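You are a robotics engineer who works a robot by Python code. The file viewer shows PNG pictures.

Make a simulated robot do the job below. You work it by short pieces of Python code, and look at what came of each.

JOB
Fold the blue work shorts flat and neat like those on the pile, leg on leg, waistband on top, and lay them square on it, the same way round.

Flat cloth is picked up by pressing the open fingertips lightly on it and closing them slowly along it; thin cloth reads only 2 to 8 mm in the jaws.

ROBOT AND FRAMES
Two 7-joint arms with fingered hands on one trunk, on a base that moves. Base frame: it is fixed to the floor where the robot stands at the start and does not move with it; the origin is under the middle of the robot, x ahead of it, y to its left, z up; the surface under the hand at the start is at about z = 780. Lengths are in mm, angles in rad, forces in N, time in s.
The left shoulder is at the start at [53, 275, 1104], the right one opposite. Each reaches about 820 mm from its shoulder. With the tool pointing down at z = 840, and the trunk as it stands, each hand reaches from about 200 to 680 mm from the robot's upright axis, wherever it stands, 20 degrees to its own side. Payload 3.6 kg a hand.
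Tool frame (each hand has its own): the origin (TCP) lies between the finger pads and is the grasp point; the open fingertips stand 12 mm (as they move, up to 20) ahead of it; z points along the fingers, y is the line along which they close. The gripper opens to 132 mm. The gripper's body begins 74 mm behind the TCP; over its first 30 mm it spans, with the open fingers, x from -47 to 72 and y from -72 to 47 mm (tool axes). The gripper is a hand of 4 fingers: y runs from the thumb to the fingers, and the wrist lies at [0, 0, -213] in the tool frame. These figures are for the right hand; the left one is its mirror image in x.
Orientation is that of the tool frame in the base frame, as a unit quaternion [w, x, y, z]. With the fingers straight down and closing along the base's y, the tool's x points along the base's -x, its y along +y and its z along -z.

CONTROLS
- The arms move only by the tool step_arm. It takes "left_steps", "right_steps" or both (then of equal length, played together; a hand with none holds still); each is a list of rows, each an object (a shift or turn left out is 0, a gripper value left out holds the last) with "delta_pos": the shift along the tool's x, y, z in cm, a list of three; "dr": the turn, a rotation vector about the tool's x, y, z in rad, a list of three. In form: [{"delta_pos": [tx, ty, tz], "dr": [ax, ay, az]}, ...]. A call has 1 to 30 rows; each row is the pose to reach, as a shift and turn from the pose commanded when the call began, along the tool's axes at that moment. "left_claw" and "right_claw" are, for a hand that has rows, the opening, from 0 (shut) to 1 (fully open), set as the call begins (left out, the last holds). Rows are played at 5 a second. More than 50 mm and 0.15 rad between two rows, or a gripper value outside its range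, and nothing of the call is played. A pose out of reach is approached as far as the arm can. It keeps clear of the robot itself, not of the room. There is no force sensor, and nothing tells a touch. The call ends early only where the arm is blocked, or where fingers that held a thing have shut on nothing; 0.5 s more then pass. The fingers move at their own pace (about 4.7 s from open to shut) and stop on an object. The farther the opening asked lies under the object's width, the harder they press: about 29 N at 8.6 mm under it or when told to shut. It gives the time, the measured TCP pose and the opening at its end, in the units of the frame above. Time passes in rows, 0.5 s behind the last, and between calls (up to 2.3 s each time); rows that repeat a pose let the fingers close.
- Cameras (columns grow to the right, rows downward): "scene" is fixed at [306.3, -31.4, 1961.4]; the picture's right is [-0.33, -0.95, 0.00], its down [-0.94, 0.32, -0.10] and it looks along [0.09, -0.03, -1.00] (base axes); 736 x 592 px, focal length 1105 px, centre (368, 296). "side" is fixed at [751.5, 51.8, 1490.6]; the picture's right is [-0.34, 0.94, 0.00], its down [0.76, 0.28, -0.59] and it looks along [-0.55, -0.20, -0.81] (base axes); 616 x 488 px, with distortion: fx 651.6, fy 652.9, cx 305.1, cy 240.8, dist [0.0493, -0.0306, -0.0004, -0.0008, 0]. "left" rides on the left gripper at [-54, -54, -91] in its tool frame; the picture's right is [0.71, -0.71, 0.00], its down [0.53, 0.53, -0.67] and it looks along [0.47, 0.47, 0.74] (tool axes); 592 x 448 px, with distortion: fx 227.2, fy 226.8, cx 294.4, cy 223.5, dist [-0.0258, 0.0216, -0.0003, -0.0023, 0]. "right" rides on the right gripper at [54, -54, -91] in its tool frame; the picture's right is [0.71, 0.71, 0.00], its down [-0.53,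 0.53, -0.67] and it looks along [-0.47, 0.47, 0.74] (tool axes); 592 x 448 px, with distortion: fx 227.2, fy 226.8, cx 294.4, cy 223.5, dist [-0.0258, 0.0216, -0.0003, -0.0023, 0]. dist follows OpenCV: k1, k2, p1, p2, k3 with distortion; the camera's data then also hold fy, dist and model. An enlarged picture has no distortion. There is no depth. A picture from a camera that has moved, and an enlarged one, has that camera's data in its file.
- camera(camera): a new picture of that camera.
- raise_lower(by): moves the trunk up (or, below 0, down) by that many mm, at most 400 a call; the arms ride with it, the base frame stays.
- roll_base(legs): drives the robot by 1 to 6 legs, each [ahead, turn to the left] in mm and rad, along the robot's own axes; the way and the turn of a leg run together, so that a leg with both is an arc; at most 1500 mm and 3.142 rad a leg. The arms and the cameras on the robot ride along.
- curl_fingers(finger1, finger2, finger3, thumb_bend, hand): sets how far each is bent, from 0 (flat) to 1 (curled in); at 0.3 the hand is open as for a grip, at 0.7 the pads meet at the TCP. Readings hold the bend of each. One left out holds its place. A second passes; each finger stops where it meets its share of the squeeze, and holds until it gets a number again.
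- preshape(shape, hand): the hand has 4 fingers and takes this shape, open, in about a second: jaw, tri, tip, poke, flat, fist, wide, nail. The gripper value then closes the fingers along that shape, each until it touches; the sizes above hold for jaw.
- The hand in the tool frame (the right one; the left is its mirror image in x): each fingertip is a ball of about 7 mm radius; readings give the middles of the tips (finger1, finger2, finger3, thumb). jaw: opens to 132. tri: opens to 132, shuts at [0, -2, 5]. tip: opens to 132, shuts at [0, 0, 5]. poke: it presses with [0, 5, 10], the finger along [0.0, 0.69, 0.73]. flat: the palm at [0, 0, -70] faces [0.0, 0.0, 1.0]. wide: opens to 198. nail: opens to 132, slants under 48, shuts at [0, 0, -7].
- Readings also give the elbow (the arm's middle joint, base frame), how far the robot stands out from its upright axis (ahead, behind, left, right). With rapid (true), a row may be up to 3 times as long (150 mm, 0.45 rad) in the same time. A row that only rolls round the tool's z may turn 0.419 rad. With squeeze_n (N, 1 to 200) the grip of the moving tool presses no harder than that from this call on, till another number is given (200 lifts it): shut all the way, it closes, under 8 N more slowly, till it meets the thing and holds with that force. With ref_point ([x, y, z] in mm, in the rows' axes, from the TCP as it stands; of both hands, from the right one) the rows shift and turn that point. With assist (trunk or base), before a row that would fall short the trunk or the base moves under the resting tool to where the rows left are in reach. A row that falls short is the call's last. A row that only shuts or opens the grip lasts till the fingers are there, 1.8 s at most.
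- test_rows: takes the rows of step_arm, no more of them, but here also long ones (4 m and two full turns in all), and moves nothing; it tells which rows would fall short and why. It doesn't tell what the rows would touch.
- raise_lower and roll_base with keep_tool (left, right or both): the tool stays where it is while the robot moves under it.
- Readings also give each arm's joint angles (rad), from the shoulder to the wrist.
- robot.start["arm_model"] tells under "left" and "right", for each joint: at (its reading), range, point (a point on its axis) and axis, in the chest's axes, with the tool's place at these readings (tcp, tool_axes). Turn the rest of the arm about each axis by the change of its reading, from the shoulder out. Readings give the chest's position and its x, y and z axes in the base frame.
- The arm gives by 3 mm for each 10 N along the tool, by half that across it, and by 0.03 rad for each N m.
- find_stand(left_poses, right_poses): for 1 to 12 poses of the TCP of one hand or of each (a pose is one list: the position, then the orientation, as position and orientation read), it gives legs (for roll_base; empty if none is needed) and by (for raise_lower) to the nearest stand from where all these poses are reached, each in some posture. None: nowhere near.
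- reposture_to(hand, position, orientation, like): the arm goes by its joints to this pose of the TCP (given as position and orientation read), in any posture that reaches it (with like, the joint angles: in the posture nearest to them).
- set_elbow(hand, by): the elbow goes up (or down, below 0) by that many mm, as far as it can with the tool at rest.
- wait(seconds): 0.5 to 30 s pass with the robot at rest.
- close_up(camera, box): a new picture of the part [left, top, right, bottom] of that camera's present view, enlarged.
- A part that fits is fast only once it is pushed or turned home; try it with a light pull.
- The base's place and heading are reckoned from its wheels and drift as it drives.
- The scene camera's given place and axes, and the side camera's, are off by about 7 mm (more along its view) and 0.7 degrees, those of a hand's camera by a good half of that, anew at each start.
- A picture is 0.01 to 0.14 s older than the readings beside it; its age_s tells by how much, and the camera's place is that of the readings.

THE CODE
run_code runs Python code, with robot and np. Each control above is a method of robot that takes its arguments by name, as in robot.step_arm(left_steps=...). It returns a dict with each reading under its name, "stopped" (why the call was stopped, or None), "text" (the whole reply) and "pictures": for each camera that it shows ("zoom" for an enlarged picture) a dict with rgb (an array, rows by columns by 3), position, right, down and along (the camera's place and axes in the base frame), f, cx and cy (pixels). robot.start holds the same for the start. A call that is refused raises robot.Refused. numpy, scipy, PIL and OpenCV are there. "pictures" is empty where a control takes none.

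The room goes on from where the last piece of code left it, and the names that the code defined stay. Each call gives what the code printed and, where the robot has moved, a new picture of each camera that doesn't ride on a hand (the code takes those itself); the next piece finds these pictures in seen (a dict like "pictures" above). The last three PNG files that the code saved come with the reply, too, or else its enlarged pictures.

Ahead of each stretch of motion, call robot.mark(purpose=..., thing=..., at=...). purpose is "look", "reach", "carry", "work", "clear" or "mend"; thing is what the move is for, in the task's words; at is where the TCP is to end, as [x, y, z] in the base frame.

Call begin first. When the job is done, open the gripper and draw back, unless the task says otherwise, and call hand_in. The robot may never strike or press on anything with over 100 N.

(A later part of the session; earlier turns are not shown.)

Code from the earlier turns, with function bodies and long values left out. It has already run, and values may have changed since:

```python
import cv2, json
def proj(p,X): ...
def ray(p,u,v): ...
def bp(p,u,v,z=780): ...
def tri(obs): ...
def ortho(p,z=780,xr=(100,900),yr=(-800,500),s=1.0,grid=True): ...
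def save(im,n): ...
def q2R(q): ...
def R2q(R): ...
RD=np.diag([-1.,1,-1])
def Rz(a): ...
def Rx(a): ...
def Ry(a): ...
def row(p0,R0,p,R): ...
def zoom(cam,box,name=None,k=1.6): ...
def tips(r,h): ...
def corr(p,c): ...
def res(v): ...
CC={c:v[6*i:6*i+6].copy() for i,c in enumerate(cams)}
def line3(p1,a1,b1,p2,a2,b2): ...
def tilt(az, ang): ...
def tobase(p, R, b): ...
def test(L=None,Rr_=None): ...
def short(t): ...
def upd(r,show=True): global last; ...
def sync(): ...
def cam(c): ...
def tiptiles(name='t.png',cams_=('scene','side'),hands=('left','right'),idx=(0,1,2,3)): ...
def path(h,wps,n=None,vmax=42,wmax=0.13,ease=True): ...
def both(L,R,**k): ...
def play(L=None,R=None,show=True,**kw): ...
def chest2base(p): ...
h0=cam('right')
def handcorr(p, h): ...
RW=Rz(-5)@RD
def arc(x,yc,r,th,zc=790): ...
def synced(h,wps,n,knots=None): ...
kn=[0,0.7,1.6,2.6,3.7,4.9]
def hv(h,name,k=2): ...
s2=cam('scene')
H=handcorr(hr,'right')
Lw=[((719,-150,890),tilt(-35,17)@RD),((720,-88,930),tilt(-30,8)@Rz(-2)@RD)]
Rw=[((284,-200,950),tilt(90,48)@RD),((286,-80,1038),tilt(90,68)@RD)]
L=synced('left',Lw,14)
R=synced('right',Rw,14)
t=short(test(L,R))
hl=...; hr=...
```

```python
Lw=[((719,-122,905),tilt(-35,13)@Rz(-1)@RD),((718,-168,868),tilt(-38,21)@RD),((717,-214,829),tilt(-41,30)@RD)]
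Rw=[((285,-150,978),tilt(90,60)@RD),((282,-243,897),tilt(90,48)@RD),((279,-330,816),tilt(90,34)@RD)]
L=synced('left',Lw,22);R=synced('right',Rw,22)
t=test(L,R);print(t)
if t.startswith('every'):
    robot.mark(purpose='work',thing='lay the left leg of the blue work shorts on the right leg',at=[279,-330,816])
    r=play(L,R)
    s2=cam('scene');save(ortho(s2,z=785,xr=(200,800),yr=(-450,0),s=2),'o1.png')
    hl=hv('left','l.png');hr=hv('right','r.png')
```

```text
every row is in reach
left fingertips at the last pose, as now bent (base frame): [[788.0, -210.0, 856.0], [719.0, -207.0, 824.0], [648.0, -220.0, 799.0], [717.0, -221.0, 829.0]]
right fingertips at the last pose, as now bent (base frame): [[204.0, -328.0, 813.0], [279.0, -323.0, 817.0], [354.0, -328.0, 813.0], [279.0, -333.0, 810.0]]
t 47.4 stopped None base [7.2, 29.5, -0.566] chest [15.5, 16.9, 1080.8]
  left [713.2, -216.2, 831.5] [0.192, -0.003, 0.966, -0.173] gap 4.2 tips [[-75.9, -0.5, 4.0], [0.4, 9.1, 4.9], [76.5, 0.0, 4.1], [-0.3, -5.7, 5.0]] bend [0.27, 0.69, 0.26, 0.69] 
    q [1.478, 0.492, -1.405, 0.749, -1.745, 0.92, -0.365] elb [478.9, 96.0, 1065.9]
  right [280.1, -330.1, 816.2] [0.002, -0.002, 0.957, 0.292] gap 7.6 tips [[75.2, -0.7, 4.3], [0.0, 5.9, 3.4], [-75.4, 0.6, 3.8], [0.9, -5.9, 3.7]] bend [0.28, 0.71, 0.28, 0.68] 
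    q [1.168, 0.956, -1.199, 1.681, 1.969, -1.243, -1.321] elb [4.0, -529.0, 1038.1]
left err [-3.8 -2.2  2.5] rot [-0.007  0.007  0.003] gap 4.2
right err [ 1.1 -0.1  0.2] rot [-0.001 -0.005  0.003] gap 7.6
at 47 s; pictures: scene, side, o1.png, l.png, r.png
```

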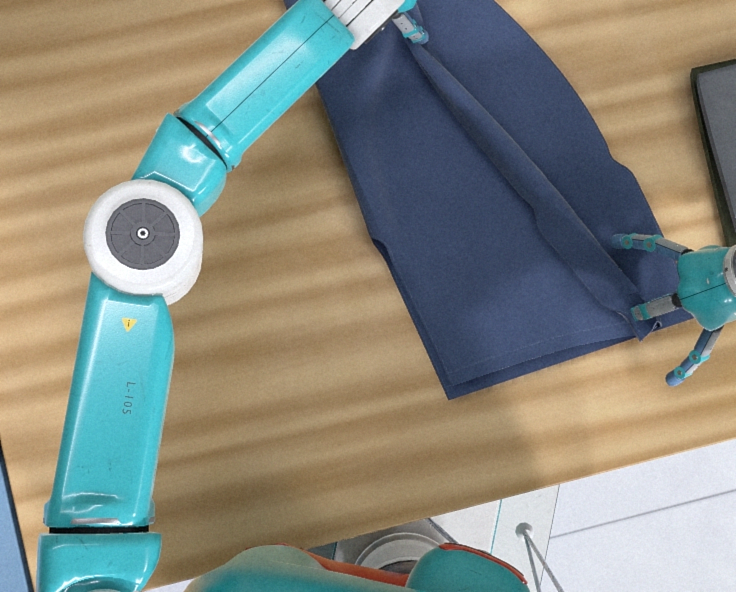

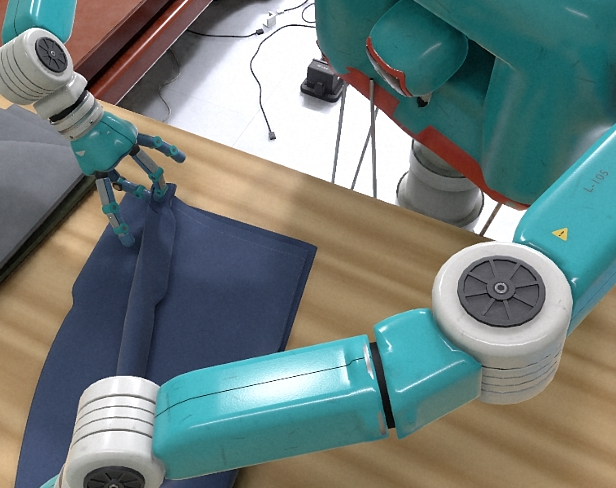

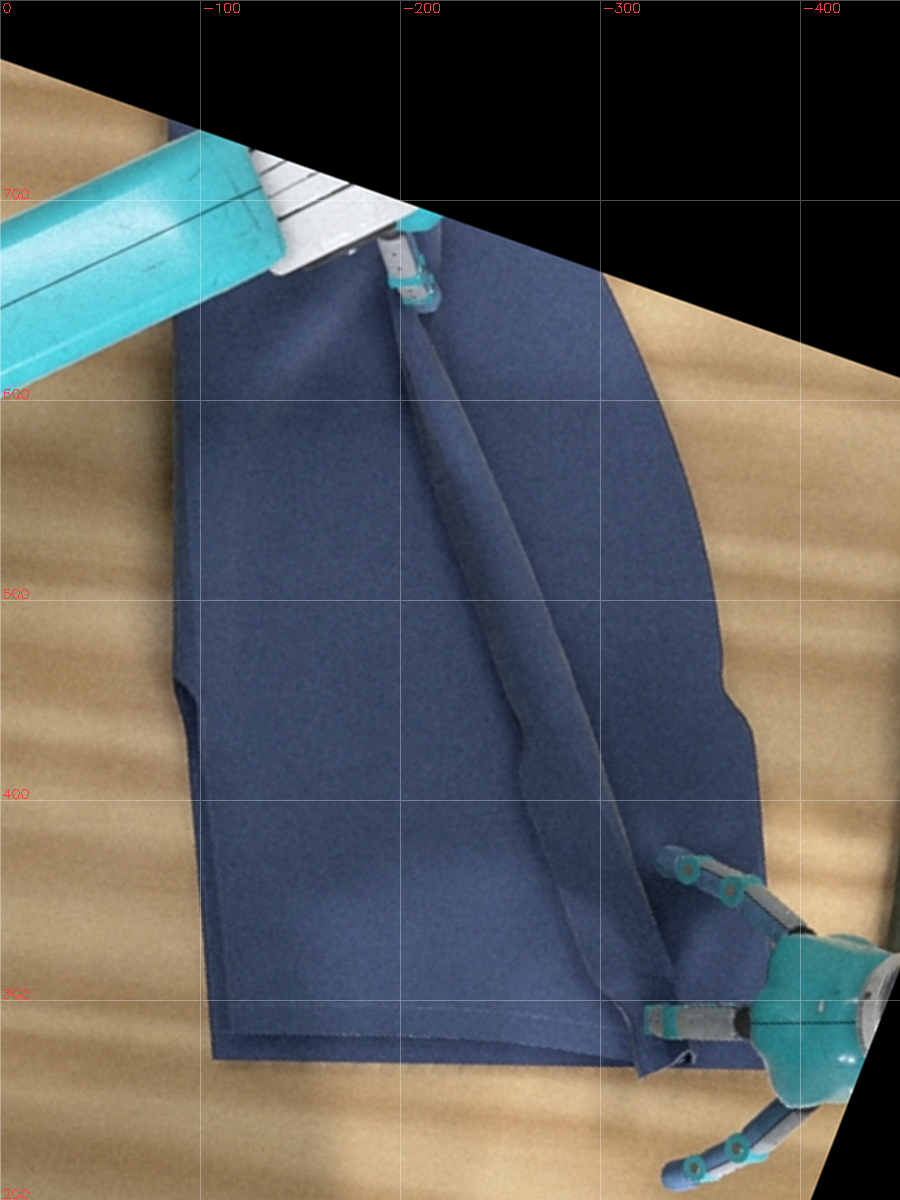

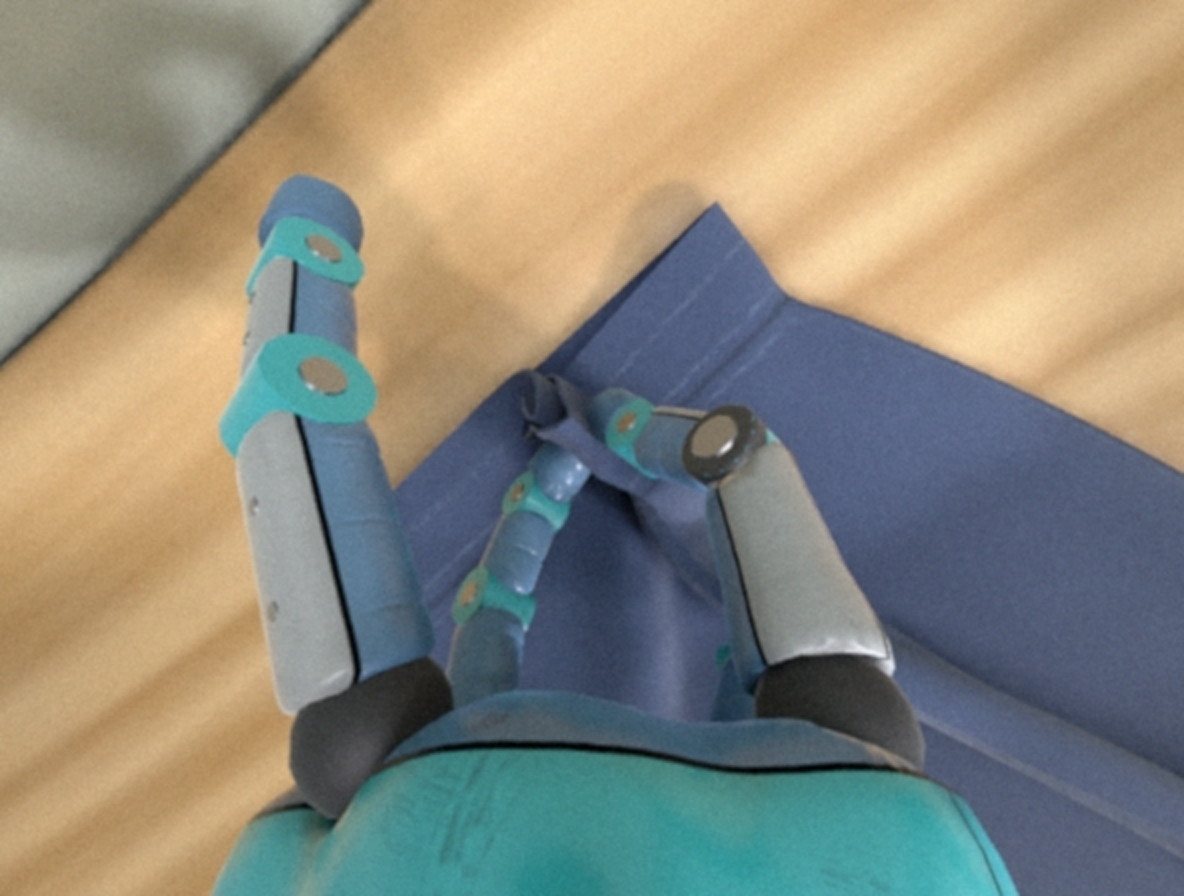

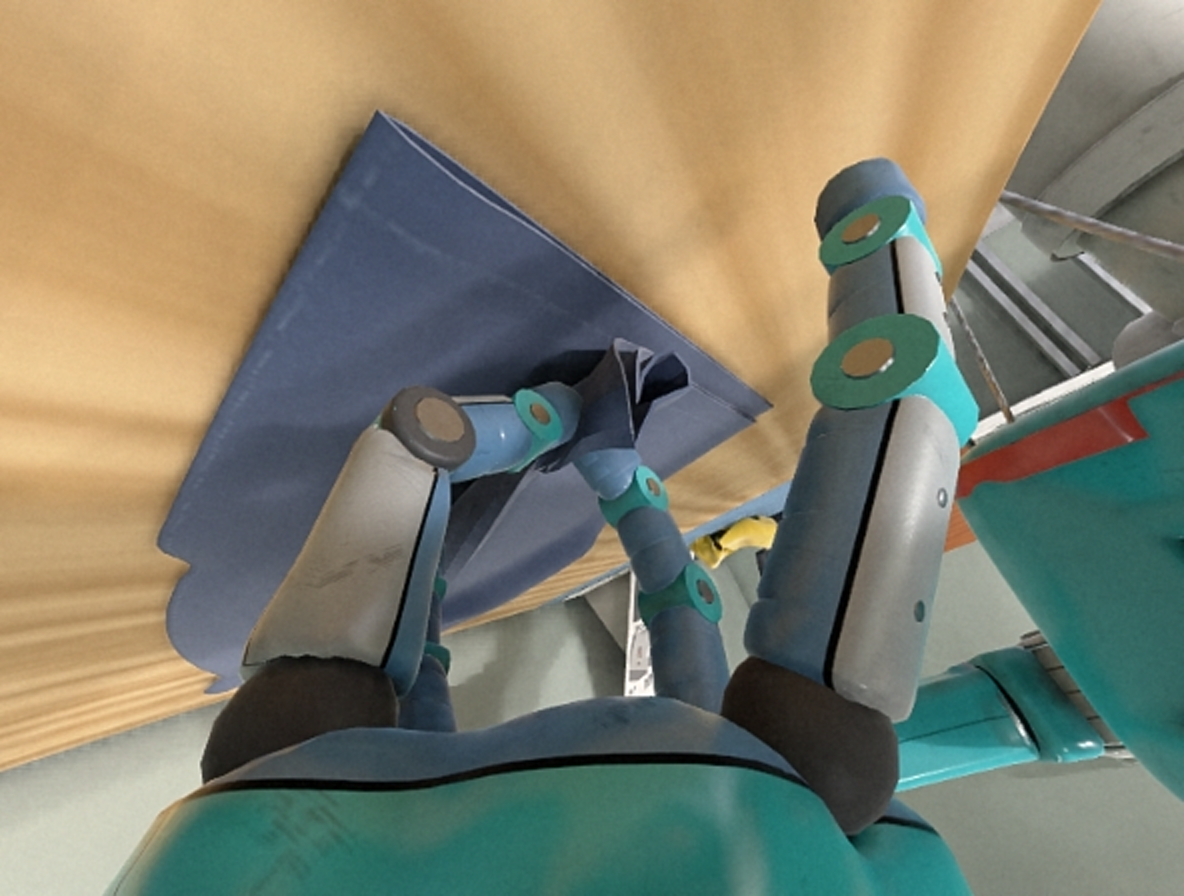

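```python
robot.mark(purpose='clear',thing='let go of the left leg of the blue work shorts',at=[279,-345,812])
L=synced('left',[((716,-216,836),tilt(-41,30)@RD)],7)
R=synced('right',[((279,-345,810),tilt(90,20)@RD)],7)
r=play(L,R,left_claw=45/132,right_claw=45/132)
hl=hv('left','l.png');hr=hv('right','r.png')
```

```text
t 49.9 stopped None base [7.2, 29.5, -0.566] chest [15.6, 17.0, 1081.8]
  left [715.4, -216.0, 837.9] [0.196, -0.002, 0.966, -0.171] gap 47.1 tips [[-95.7, 0.1, -9.1], [-0.5, 29.1, 4.8], [95.4, 0.2, -9.6], [0.2, -29.0, 4.4]] bend [0.05, 0.56, 0.06, 0.56] 
    q [1.485, 0.494, -1.405, 0.747, -1.747, 0.923, -0.368] elb [479.0, 96.0, 1068.9]
  right [279.3, -345.0, 810.2] [-0.001, -0.001, 0.985, 0.174] gap 45.2 tips [[95.8, -0.9, -8.7], [0.6, 30.3, 5.1], [-96.0, 0.1, -9.0], [-0.6, -29.9, 5.2]] bend [0.06, 0.56, 0.05, 0.56] 
    q [1.269, 0.958, -1.297, 1.763, 1.772, -1.253, -1.15] elb [16.1, -527.8, 1062.0]
left err [-0.6  0.   1.9] rot [-0.003 -0.001  0.004] gap 47.1
right err [0.3 0.  0.2] rot [0.001 0.002 0.002] gap 45.2
at 50 s; pictures: scene, side, l.png, r.png
```

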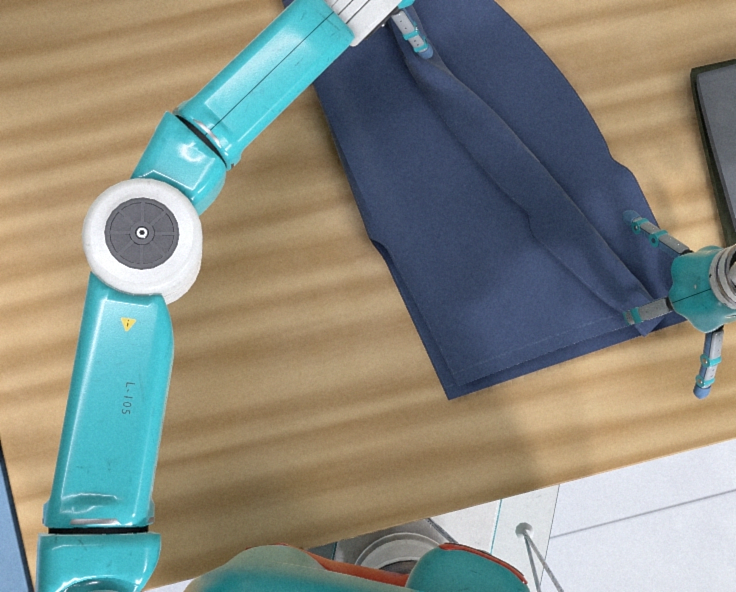

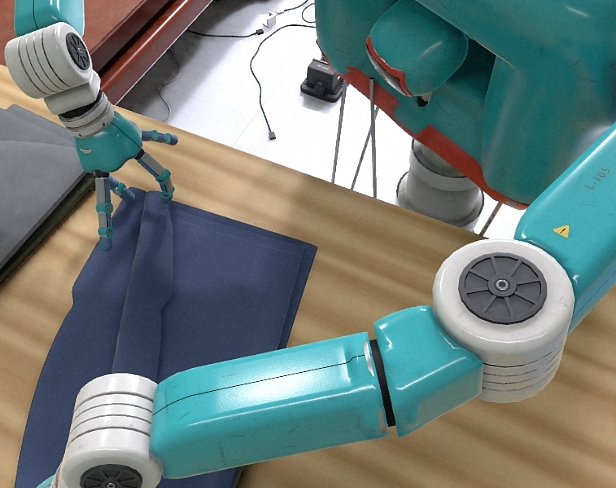

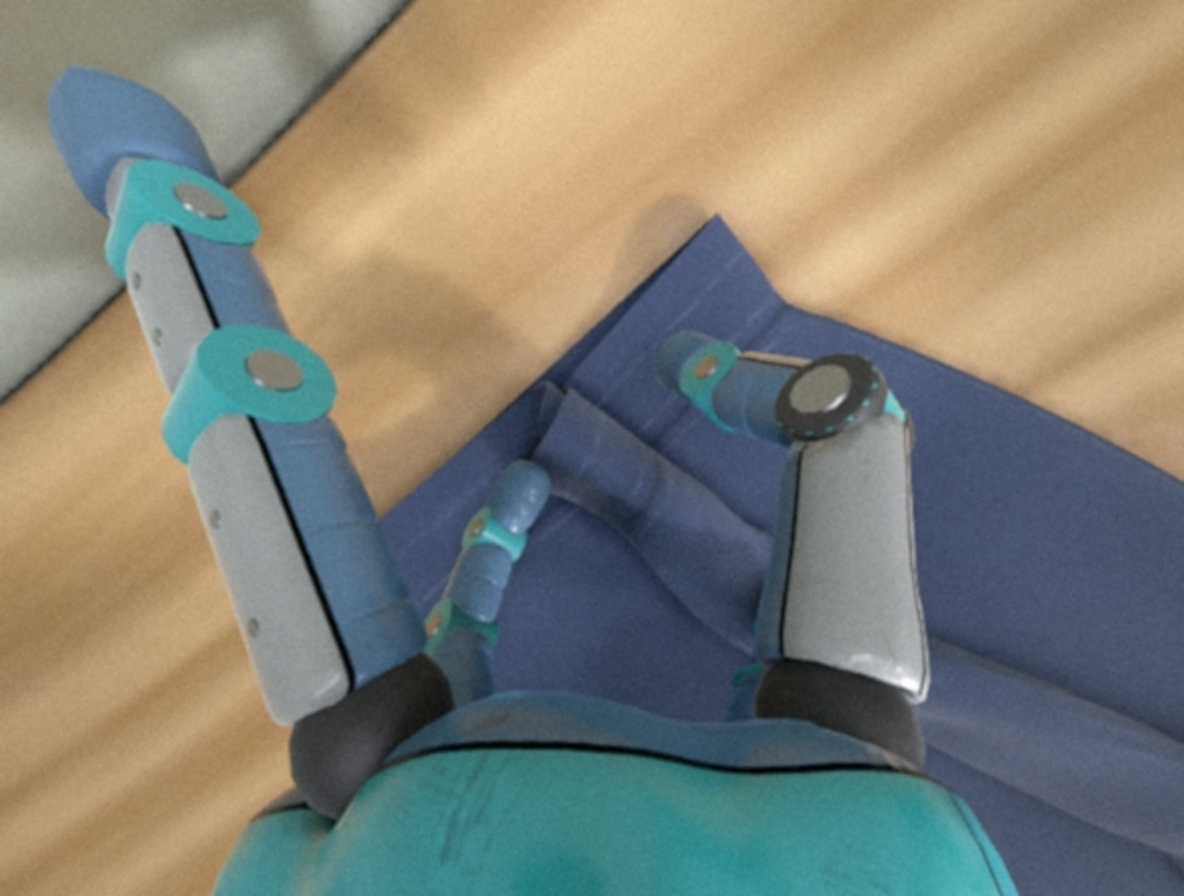

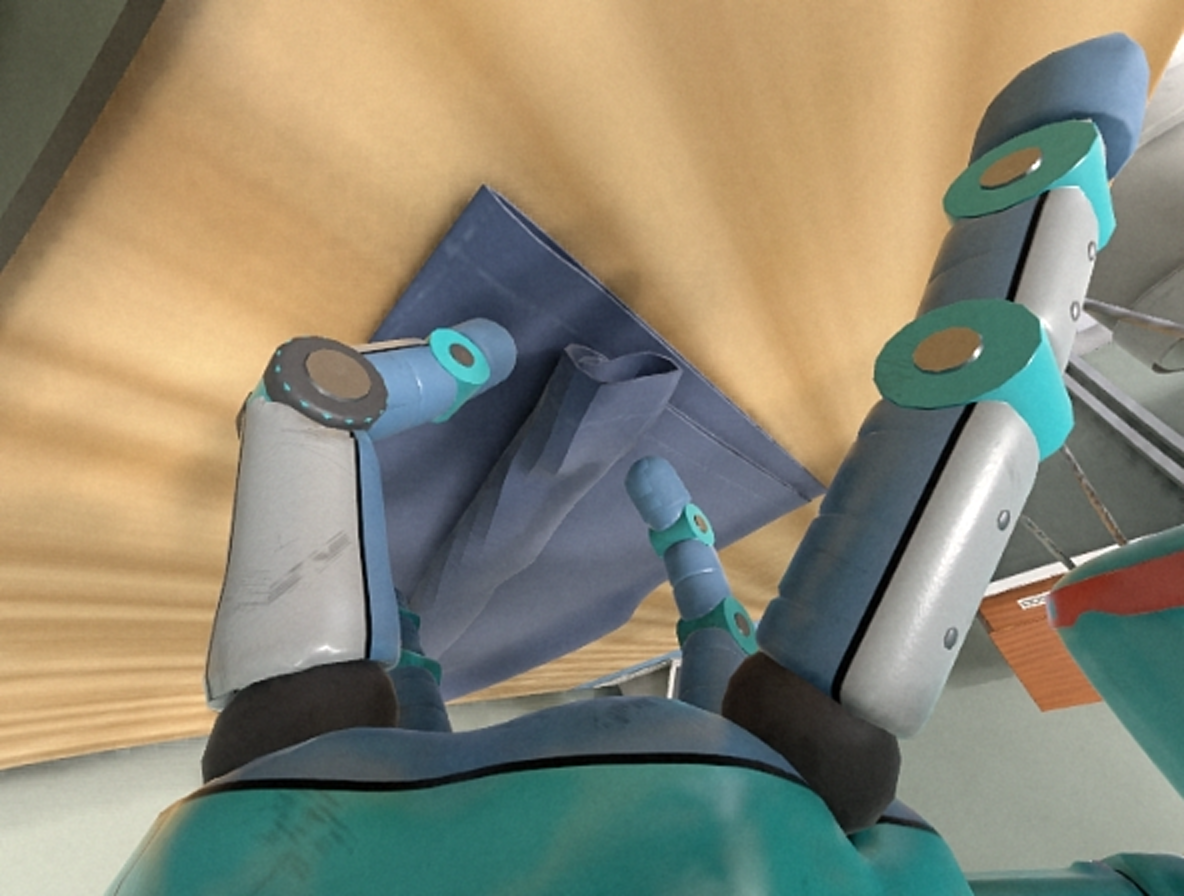

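```python
s3=cam('scene');d3=cam('side')
save(np.hstack([ortho(s3,z=790,xr=(200,800),yr=(-450,-50),s=1.7),ortho(d3,z=790,xr=(200,800),yr=(-450,-50),s=1.7)]),'o1.png')
za=zoom('right',[190,140,380,350],'z1.png',2)
zb=zoom('side',[60,150,260,400],'z2.png',2)
```

```text
at 50 s; pictures: o1.png, z1.png, z2.png
```

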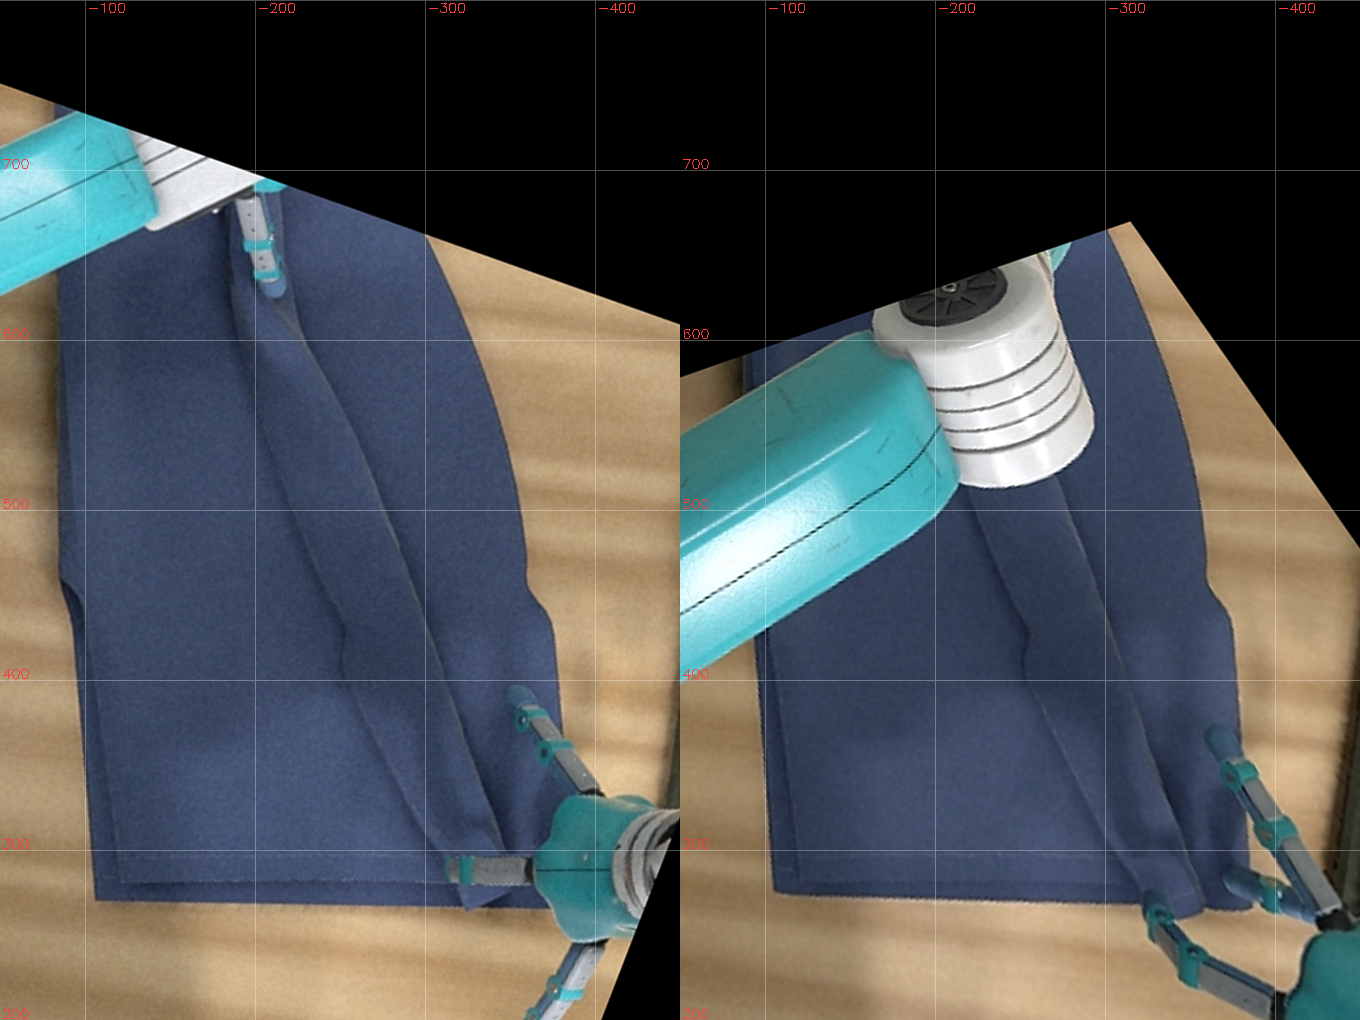

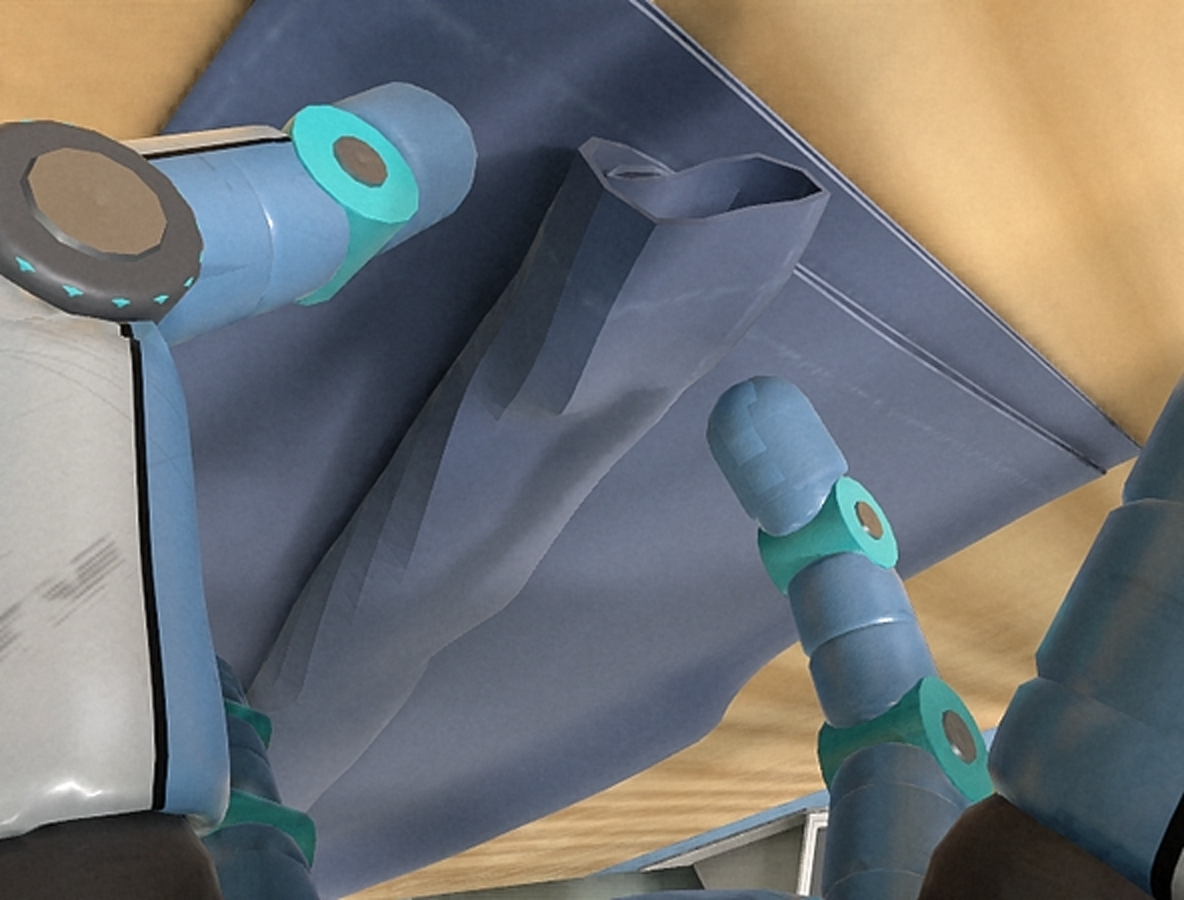

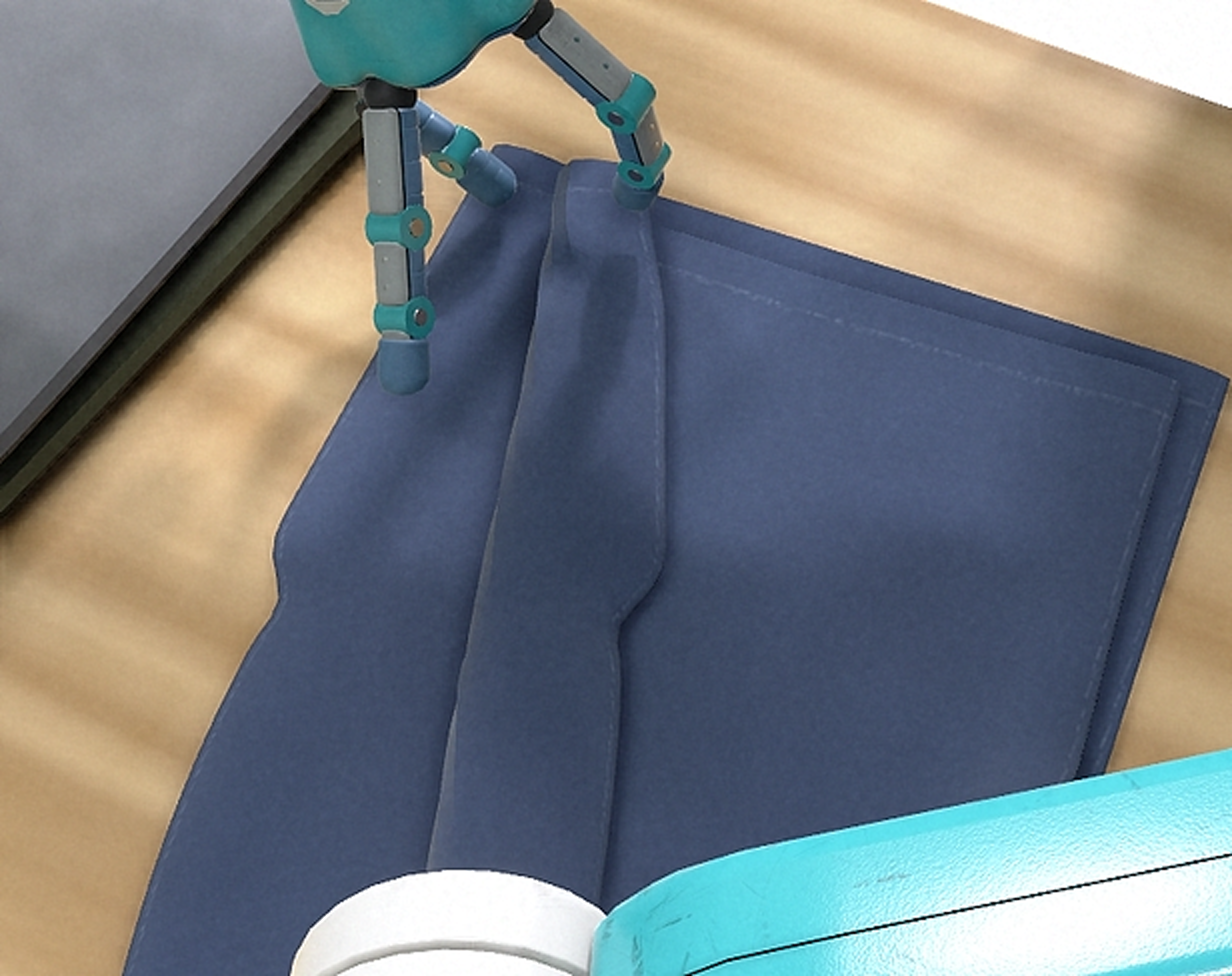

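```python
print(tri([(handcorr(za,'right'),829/2,192/2),(corr(zb,CC['side']),645/2,160/2)]))
def f2pose(tip,R,gap): return (np.array(tip,float)-R@np.array([0,gap/2+7,5.]),R)
g=56
Ra=tilt(-90,0)@RD; Rb=tilt(-85,14)@Rz(5)@RD; Rc=tilt(-75,20)@Rz(15)@RD
Rw=[f2pose((288,-296,806),tilt(90,8)@RD,50),f2pose((288,-303,796),Ra,g),f2pose((290,-335,796),tilt(-90,10)@RD,g),f2pose((300,-356,797),Rb,g),f2pose((345,-347,797),Rc,g)]
R=path('right',Rw,vmax=12,wmax=0.07)
t=test(None,R);print(len(R),t)
if t.startswith('every'):
    robot.mark(purpose='mend',thing='turn the folded-back side margin of the blue work shorts out flat',at=[float(x) for x in R[-1][0]])
    r=play(R=R,right_claw=g/132)
    hr=hv('right','r.png');zb=zoom('side',[40,150,260,420],'z2.png',2)
```

```text
(array([ 257.046, -326.765,  797.363]), [np.float64(3.1445765352309314), np.float64(3.1445765352308355)])
17 every row is in reach
right fingertips at the last pose, as now bent (base frame): [[260.0, -399.0, 822.0], [346.0, -351.0, 799.0], [445.0, -349.0, 822.0], [361.0, -406.0, 819.0]]
t 53.8 stopped None base [7.2, 29.5, -0.566] chest [15.9, 16.9, 1080.4]
  left [715.4, -215.9, 837.9] [0.196, -0.002, 0.966, -0.171] gap 47.1 tips [[-95.7, 0.1, -9.1], [-0.5, 29.1, 4.8], [95.4, 0.2, -9.6], [0.2, -29.0, 4.4]] bend [0.05, 0.56, 0.06, 0.56] 
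    q [1.489, 0.497, -1.405, 0.752, -1.749, 0.927, -0.367] elb [479.9, 95.9, 1069.2]
  right [352.8, -377.0, 814.3] [0.023, -0.127, 0.976, -0.175] gap 55.1 tips [[95.8, -0.9, -8.7], [-0.2, 35.3, 4.7], [-96.0, 0.1, -9.0], [0.7, -34.3, 4.2]] bend [0.06, 0.53, 0.05, 0.53] 
    q [1.552, 0.674, -1.562, 1.682, 1.26, -1.449, -1.012] elb [110.9, -471.0, 1101.1]
right err [-0.3  0.1  0.6] rot [-0.006 -0.002 -0.003] gap 55.1
at 54 s; pictures: scene, side, r.png, z2.png
```

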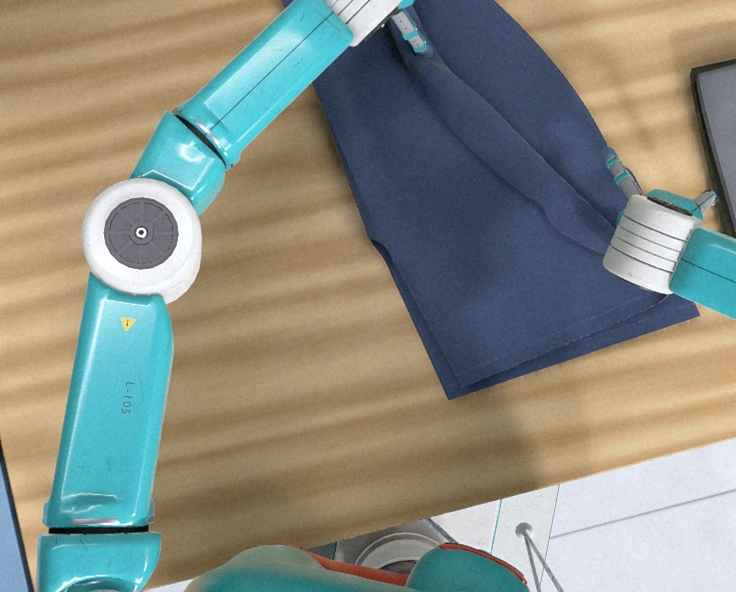

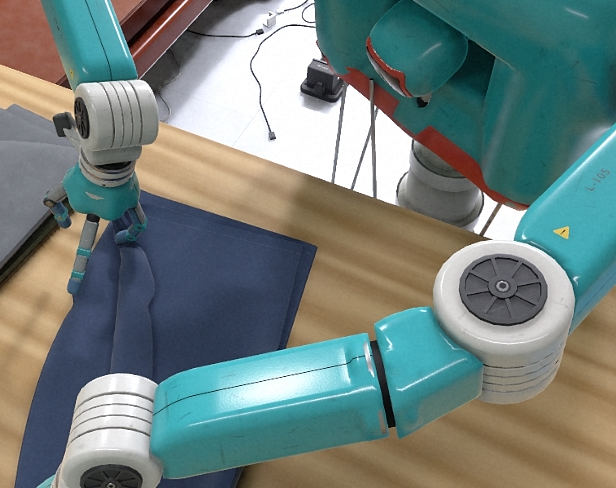

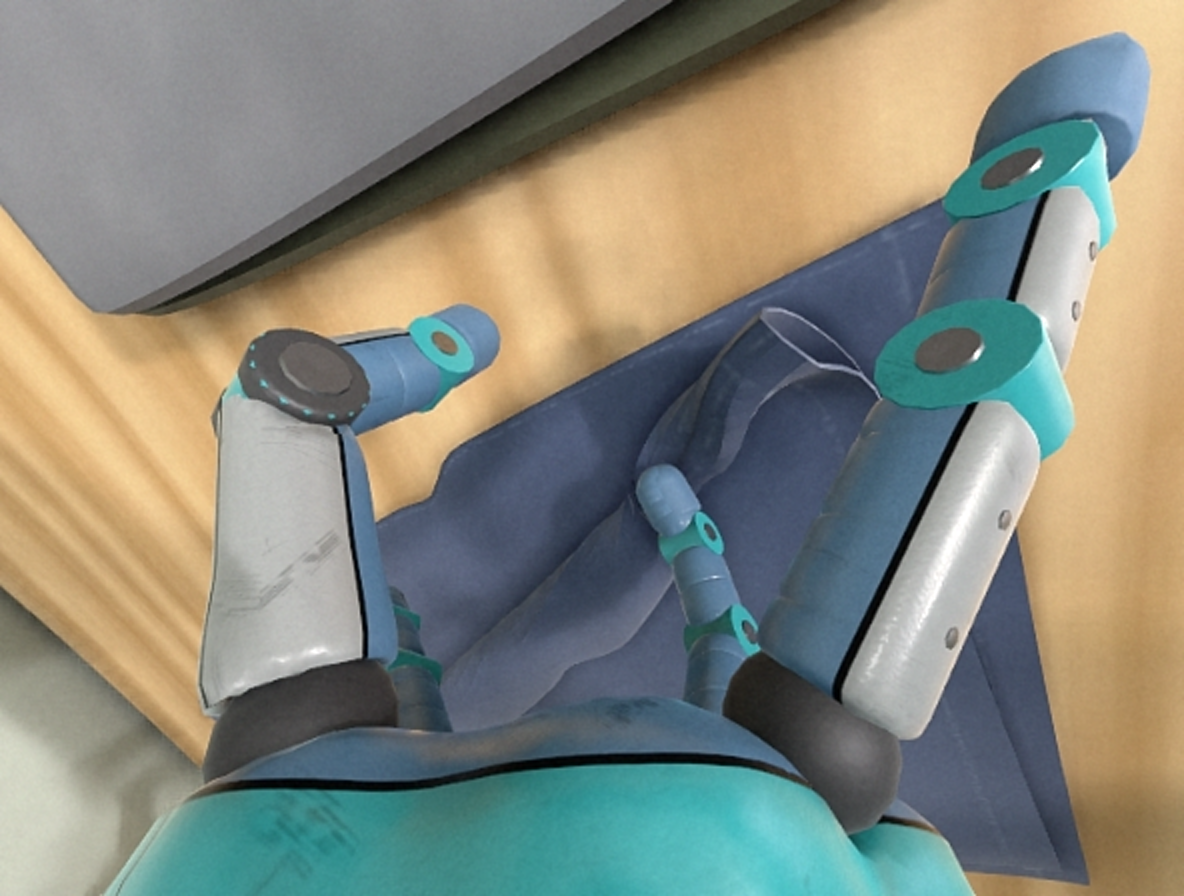

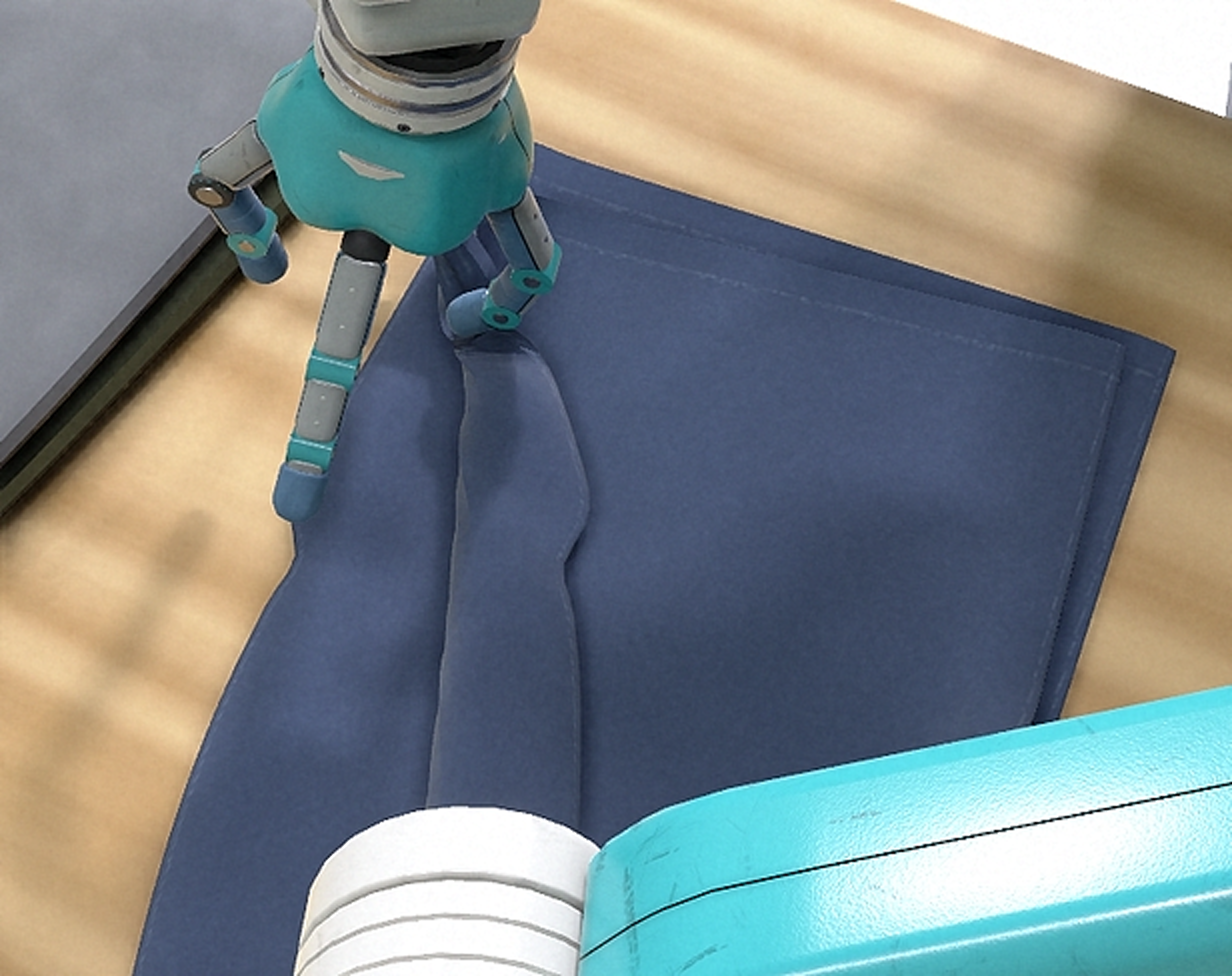

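```python
g=38
Rd=tilt(-88,24)@Rz(4)@RD
Rw=[f2pose((338,-368,798),tilt(-80,22)@Rz(10)@RD,48),f2pose((330,-396,797),Rd,g)]
R=path('right',Rw,n=7)
t=test(None,R);print(len(R),t)
if t.startswith('every'):
    robot.mark(purpose='mend',thing='stroke the side margin of the blue work shorts outward',at=[float(x) for x in R[-1][0]])
    r=play(R=R,right_claw=g/132)
    hr=hv('right','r.png');zb=zoom('side',[40,150,260,420],'z2.png',2)
```

```text
7 every row is in reach
right fingertips at the last pose, as now bent (base frame): [[236.0, -420.0, 822.0], [330.0, -388.0, 793.0], [428.0, -408.0, 819.0], [334.0, -452.0, 822.0]]
t 55.8 stopped None base [7.2, 29.5, -0.566] chest [16.1, 16.9, 1080.4]
  left [715.5, -215.8, 837.8] [0.196, -0.002, 0.966, -0.171] gap 47.1 tips [[-95.7, 0.1, -9.1], [-0.5, 29.1, 4.8], [95.4, 0.2, -9.6], [0.2, -29.0, 4.4]] bend [0.05, 0.56, 0.06, 0.56] 
    q [1.489, 0.497, -1.405, 0.752, -1.749, 0.927, -0.367] elb [479.9, 95.9, 1069.2]
  right [331.7, -417.9, 812.4] [0.002, -0.034, 0.977, -0.21] gap 36.5 tips [[93.2, -0.4, -5.7], [0.7, 26.0, 5.6], [-90.7, 0.1, -4.7], [0.3, -25.9, 5.8]] bend [0.08, 0.59, 0.1, 0.59] 
    q [1.536, 0.724, -1.585, 1.681, 1.241, -1.513, -0.88] elb [98.9, -481.9, 1101.1]
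right err [ 0.  -0.2  0.3] rot [-0.004 -0.004  0.001] gap 36.5
at 56 s; pictures: scene, side, r.png, z2.png
```

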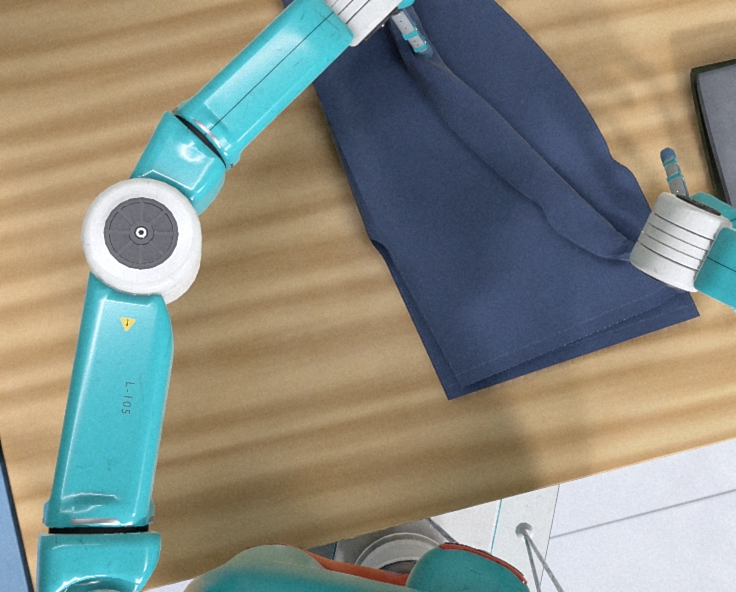

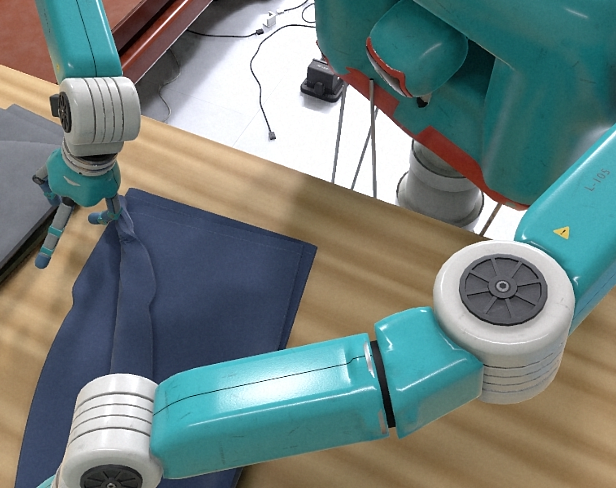

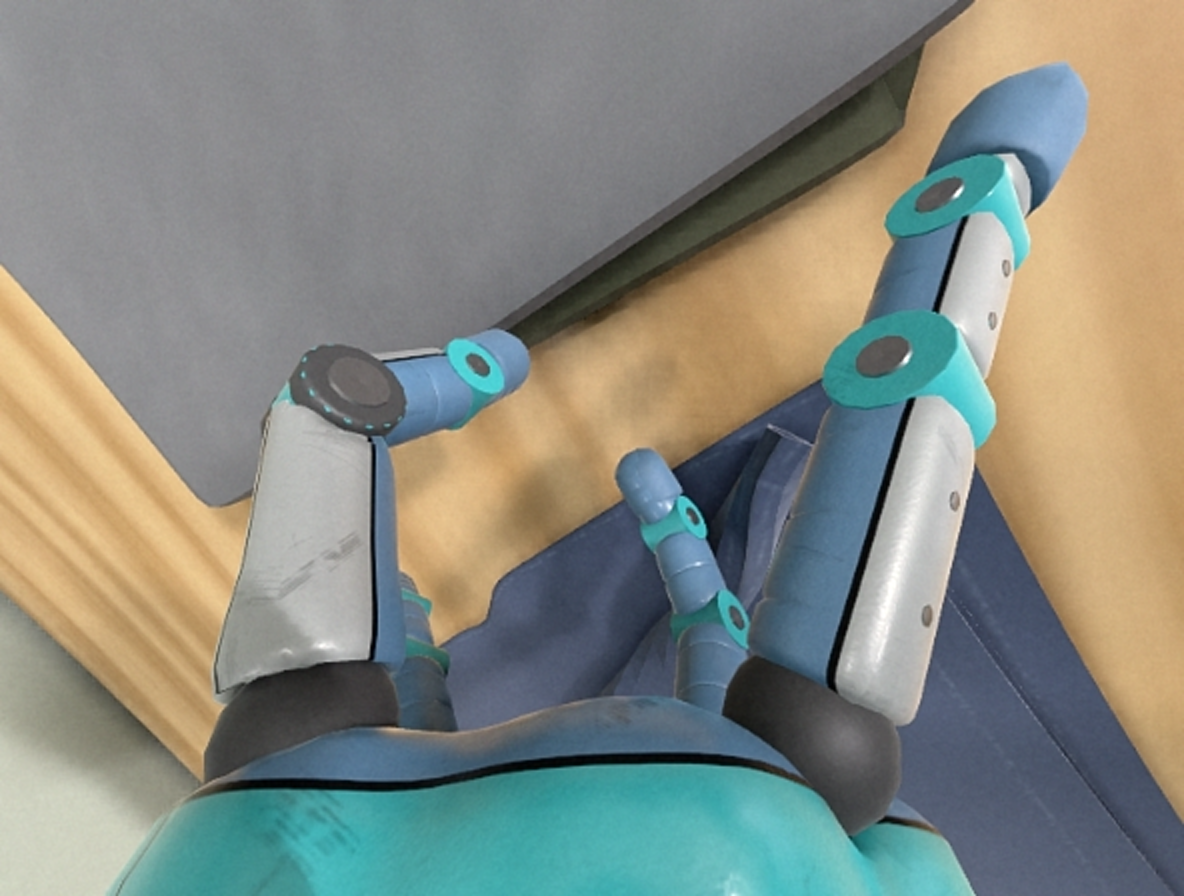

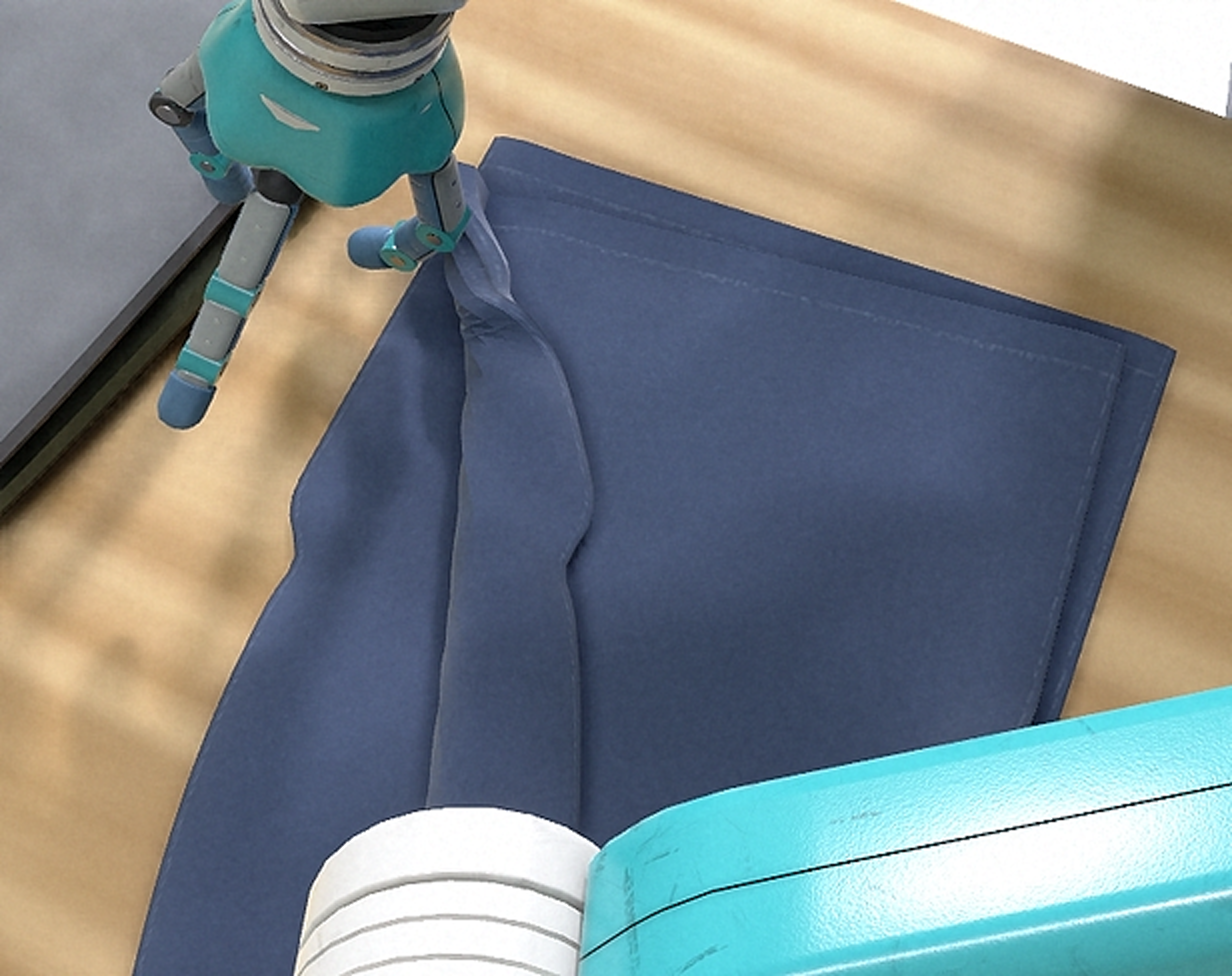

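```python
pc={'position':np.array([54,-54,-91.]),'right':np.array([.7071,.7071,0]),'down':np.array([-.527,.527,-.667]),'along':np.array([-.4716,.4716,.745]),'f':227.2,'fy':226.8,'cx':294.4,'cy':223.5,'dist':h0['dist']}
for n,uv in [('th k1',(350,382)),('th k2',(472,363)),('f2 k2',(692,517)),('f2 k1',(737,620))]:
    o,d=ray(pc,uv[0]/2,uv[1]/2); print(n,(o+d*(10-o[0])/d[0]).round())
s3=cam('scene');d3=cam('side')
save(np.hstack([ortho(s3,z=790,xr=(200,800),yr=(-450,-50),s=1.7),ortho(d3,z=790,xr=(200,800),yr=(-450,-50),s=1.7)]),'o1.png')
hl=cam('left');save(ortho(handcorr(hl,'left'),z=792,xr=(400,800),yr=(-450,-50),s=2.5),'o2.png')
za=zoom('left',[220,160,500,400],'z1.png',2)
```

```text
th k1 [ 10. -53. -43.]
th k2 [ 10. -39. -22.]
f2 k2 [ 10.  26. -19.]
f2 k1 [ 10.  36. -42.]
at 56 s; pictures: o1.png, o2.png, z1.png
```

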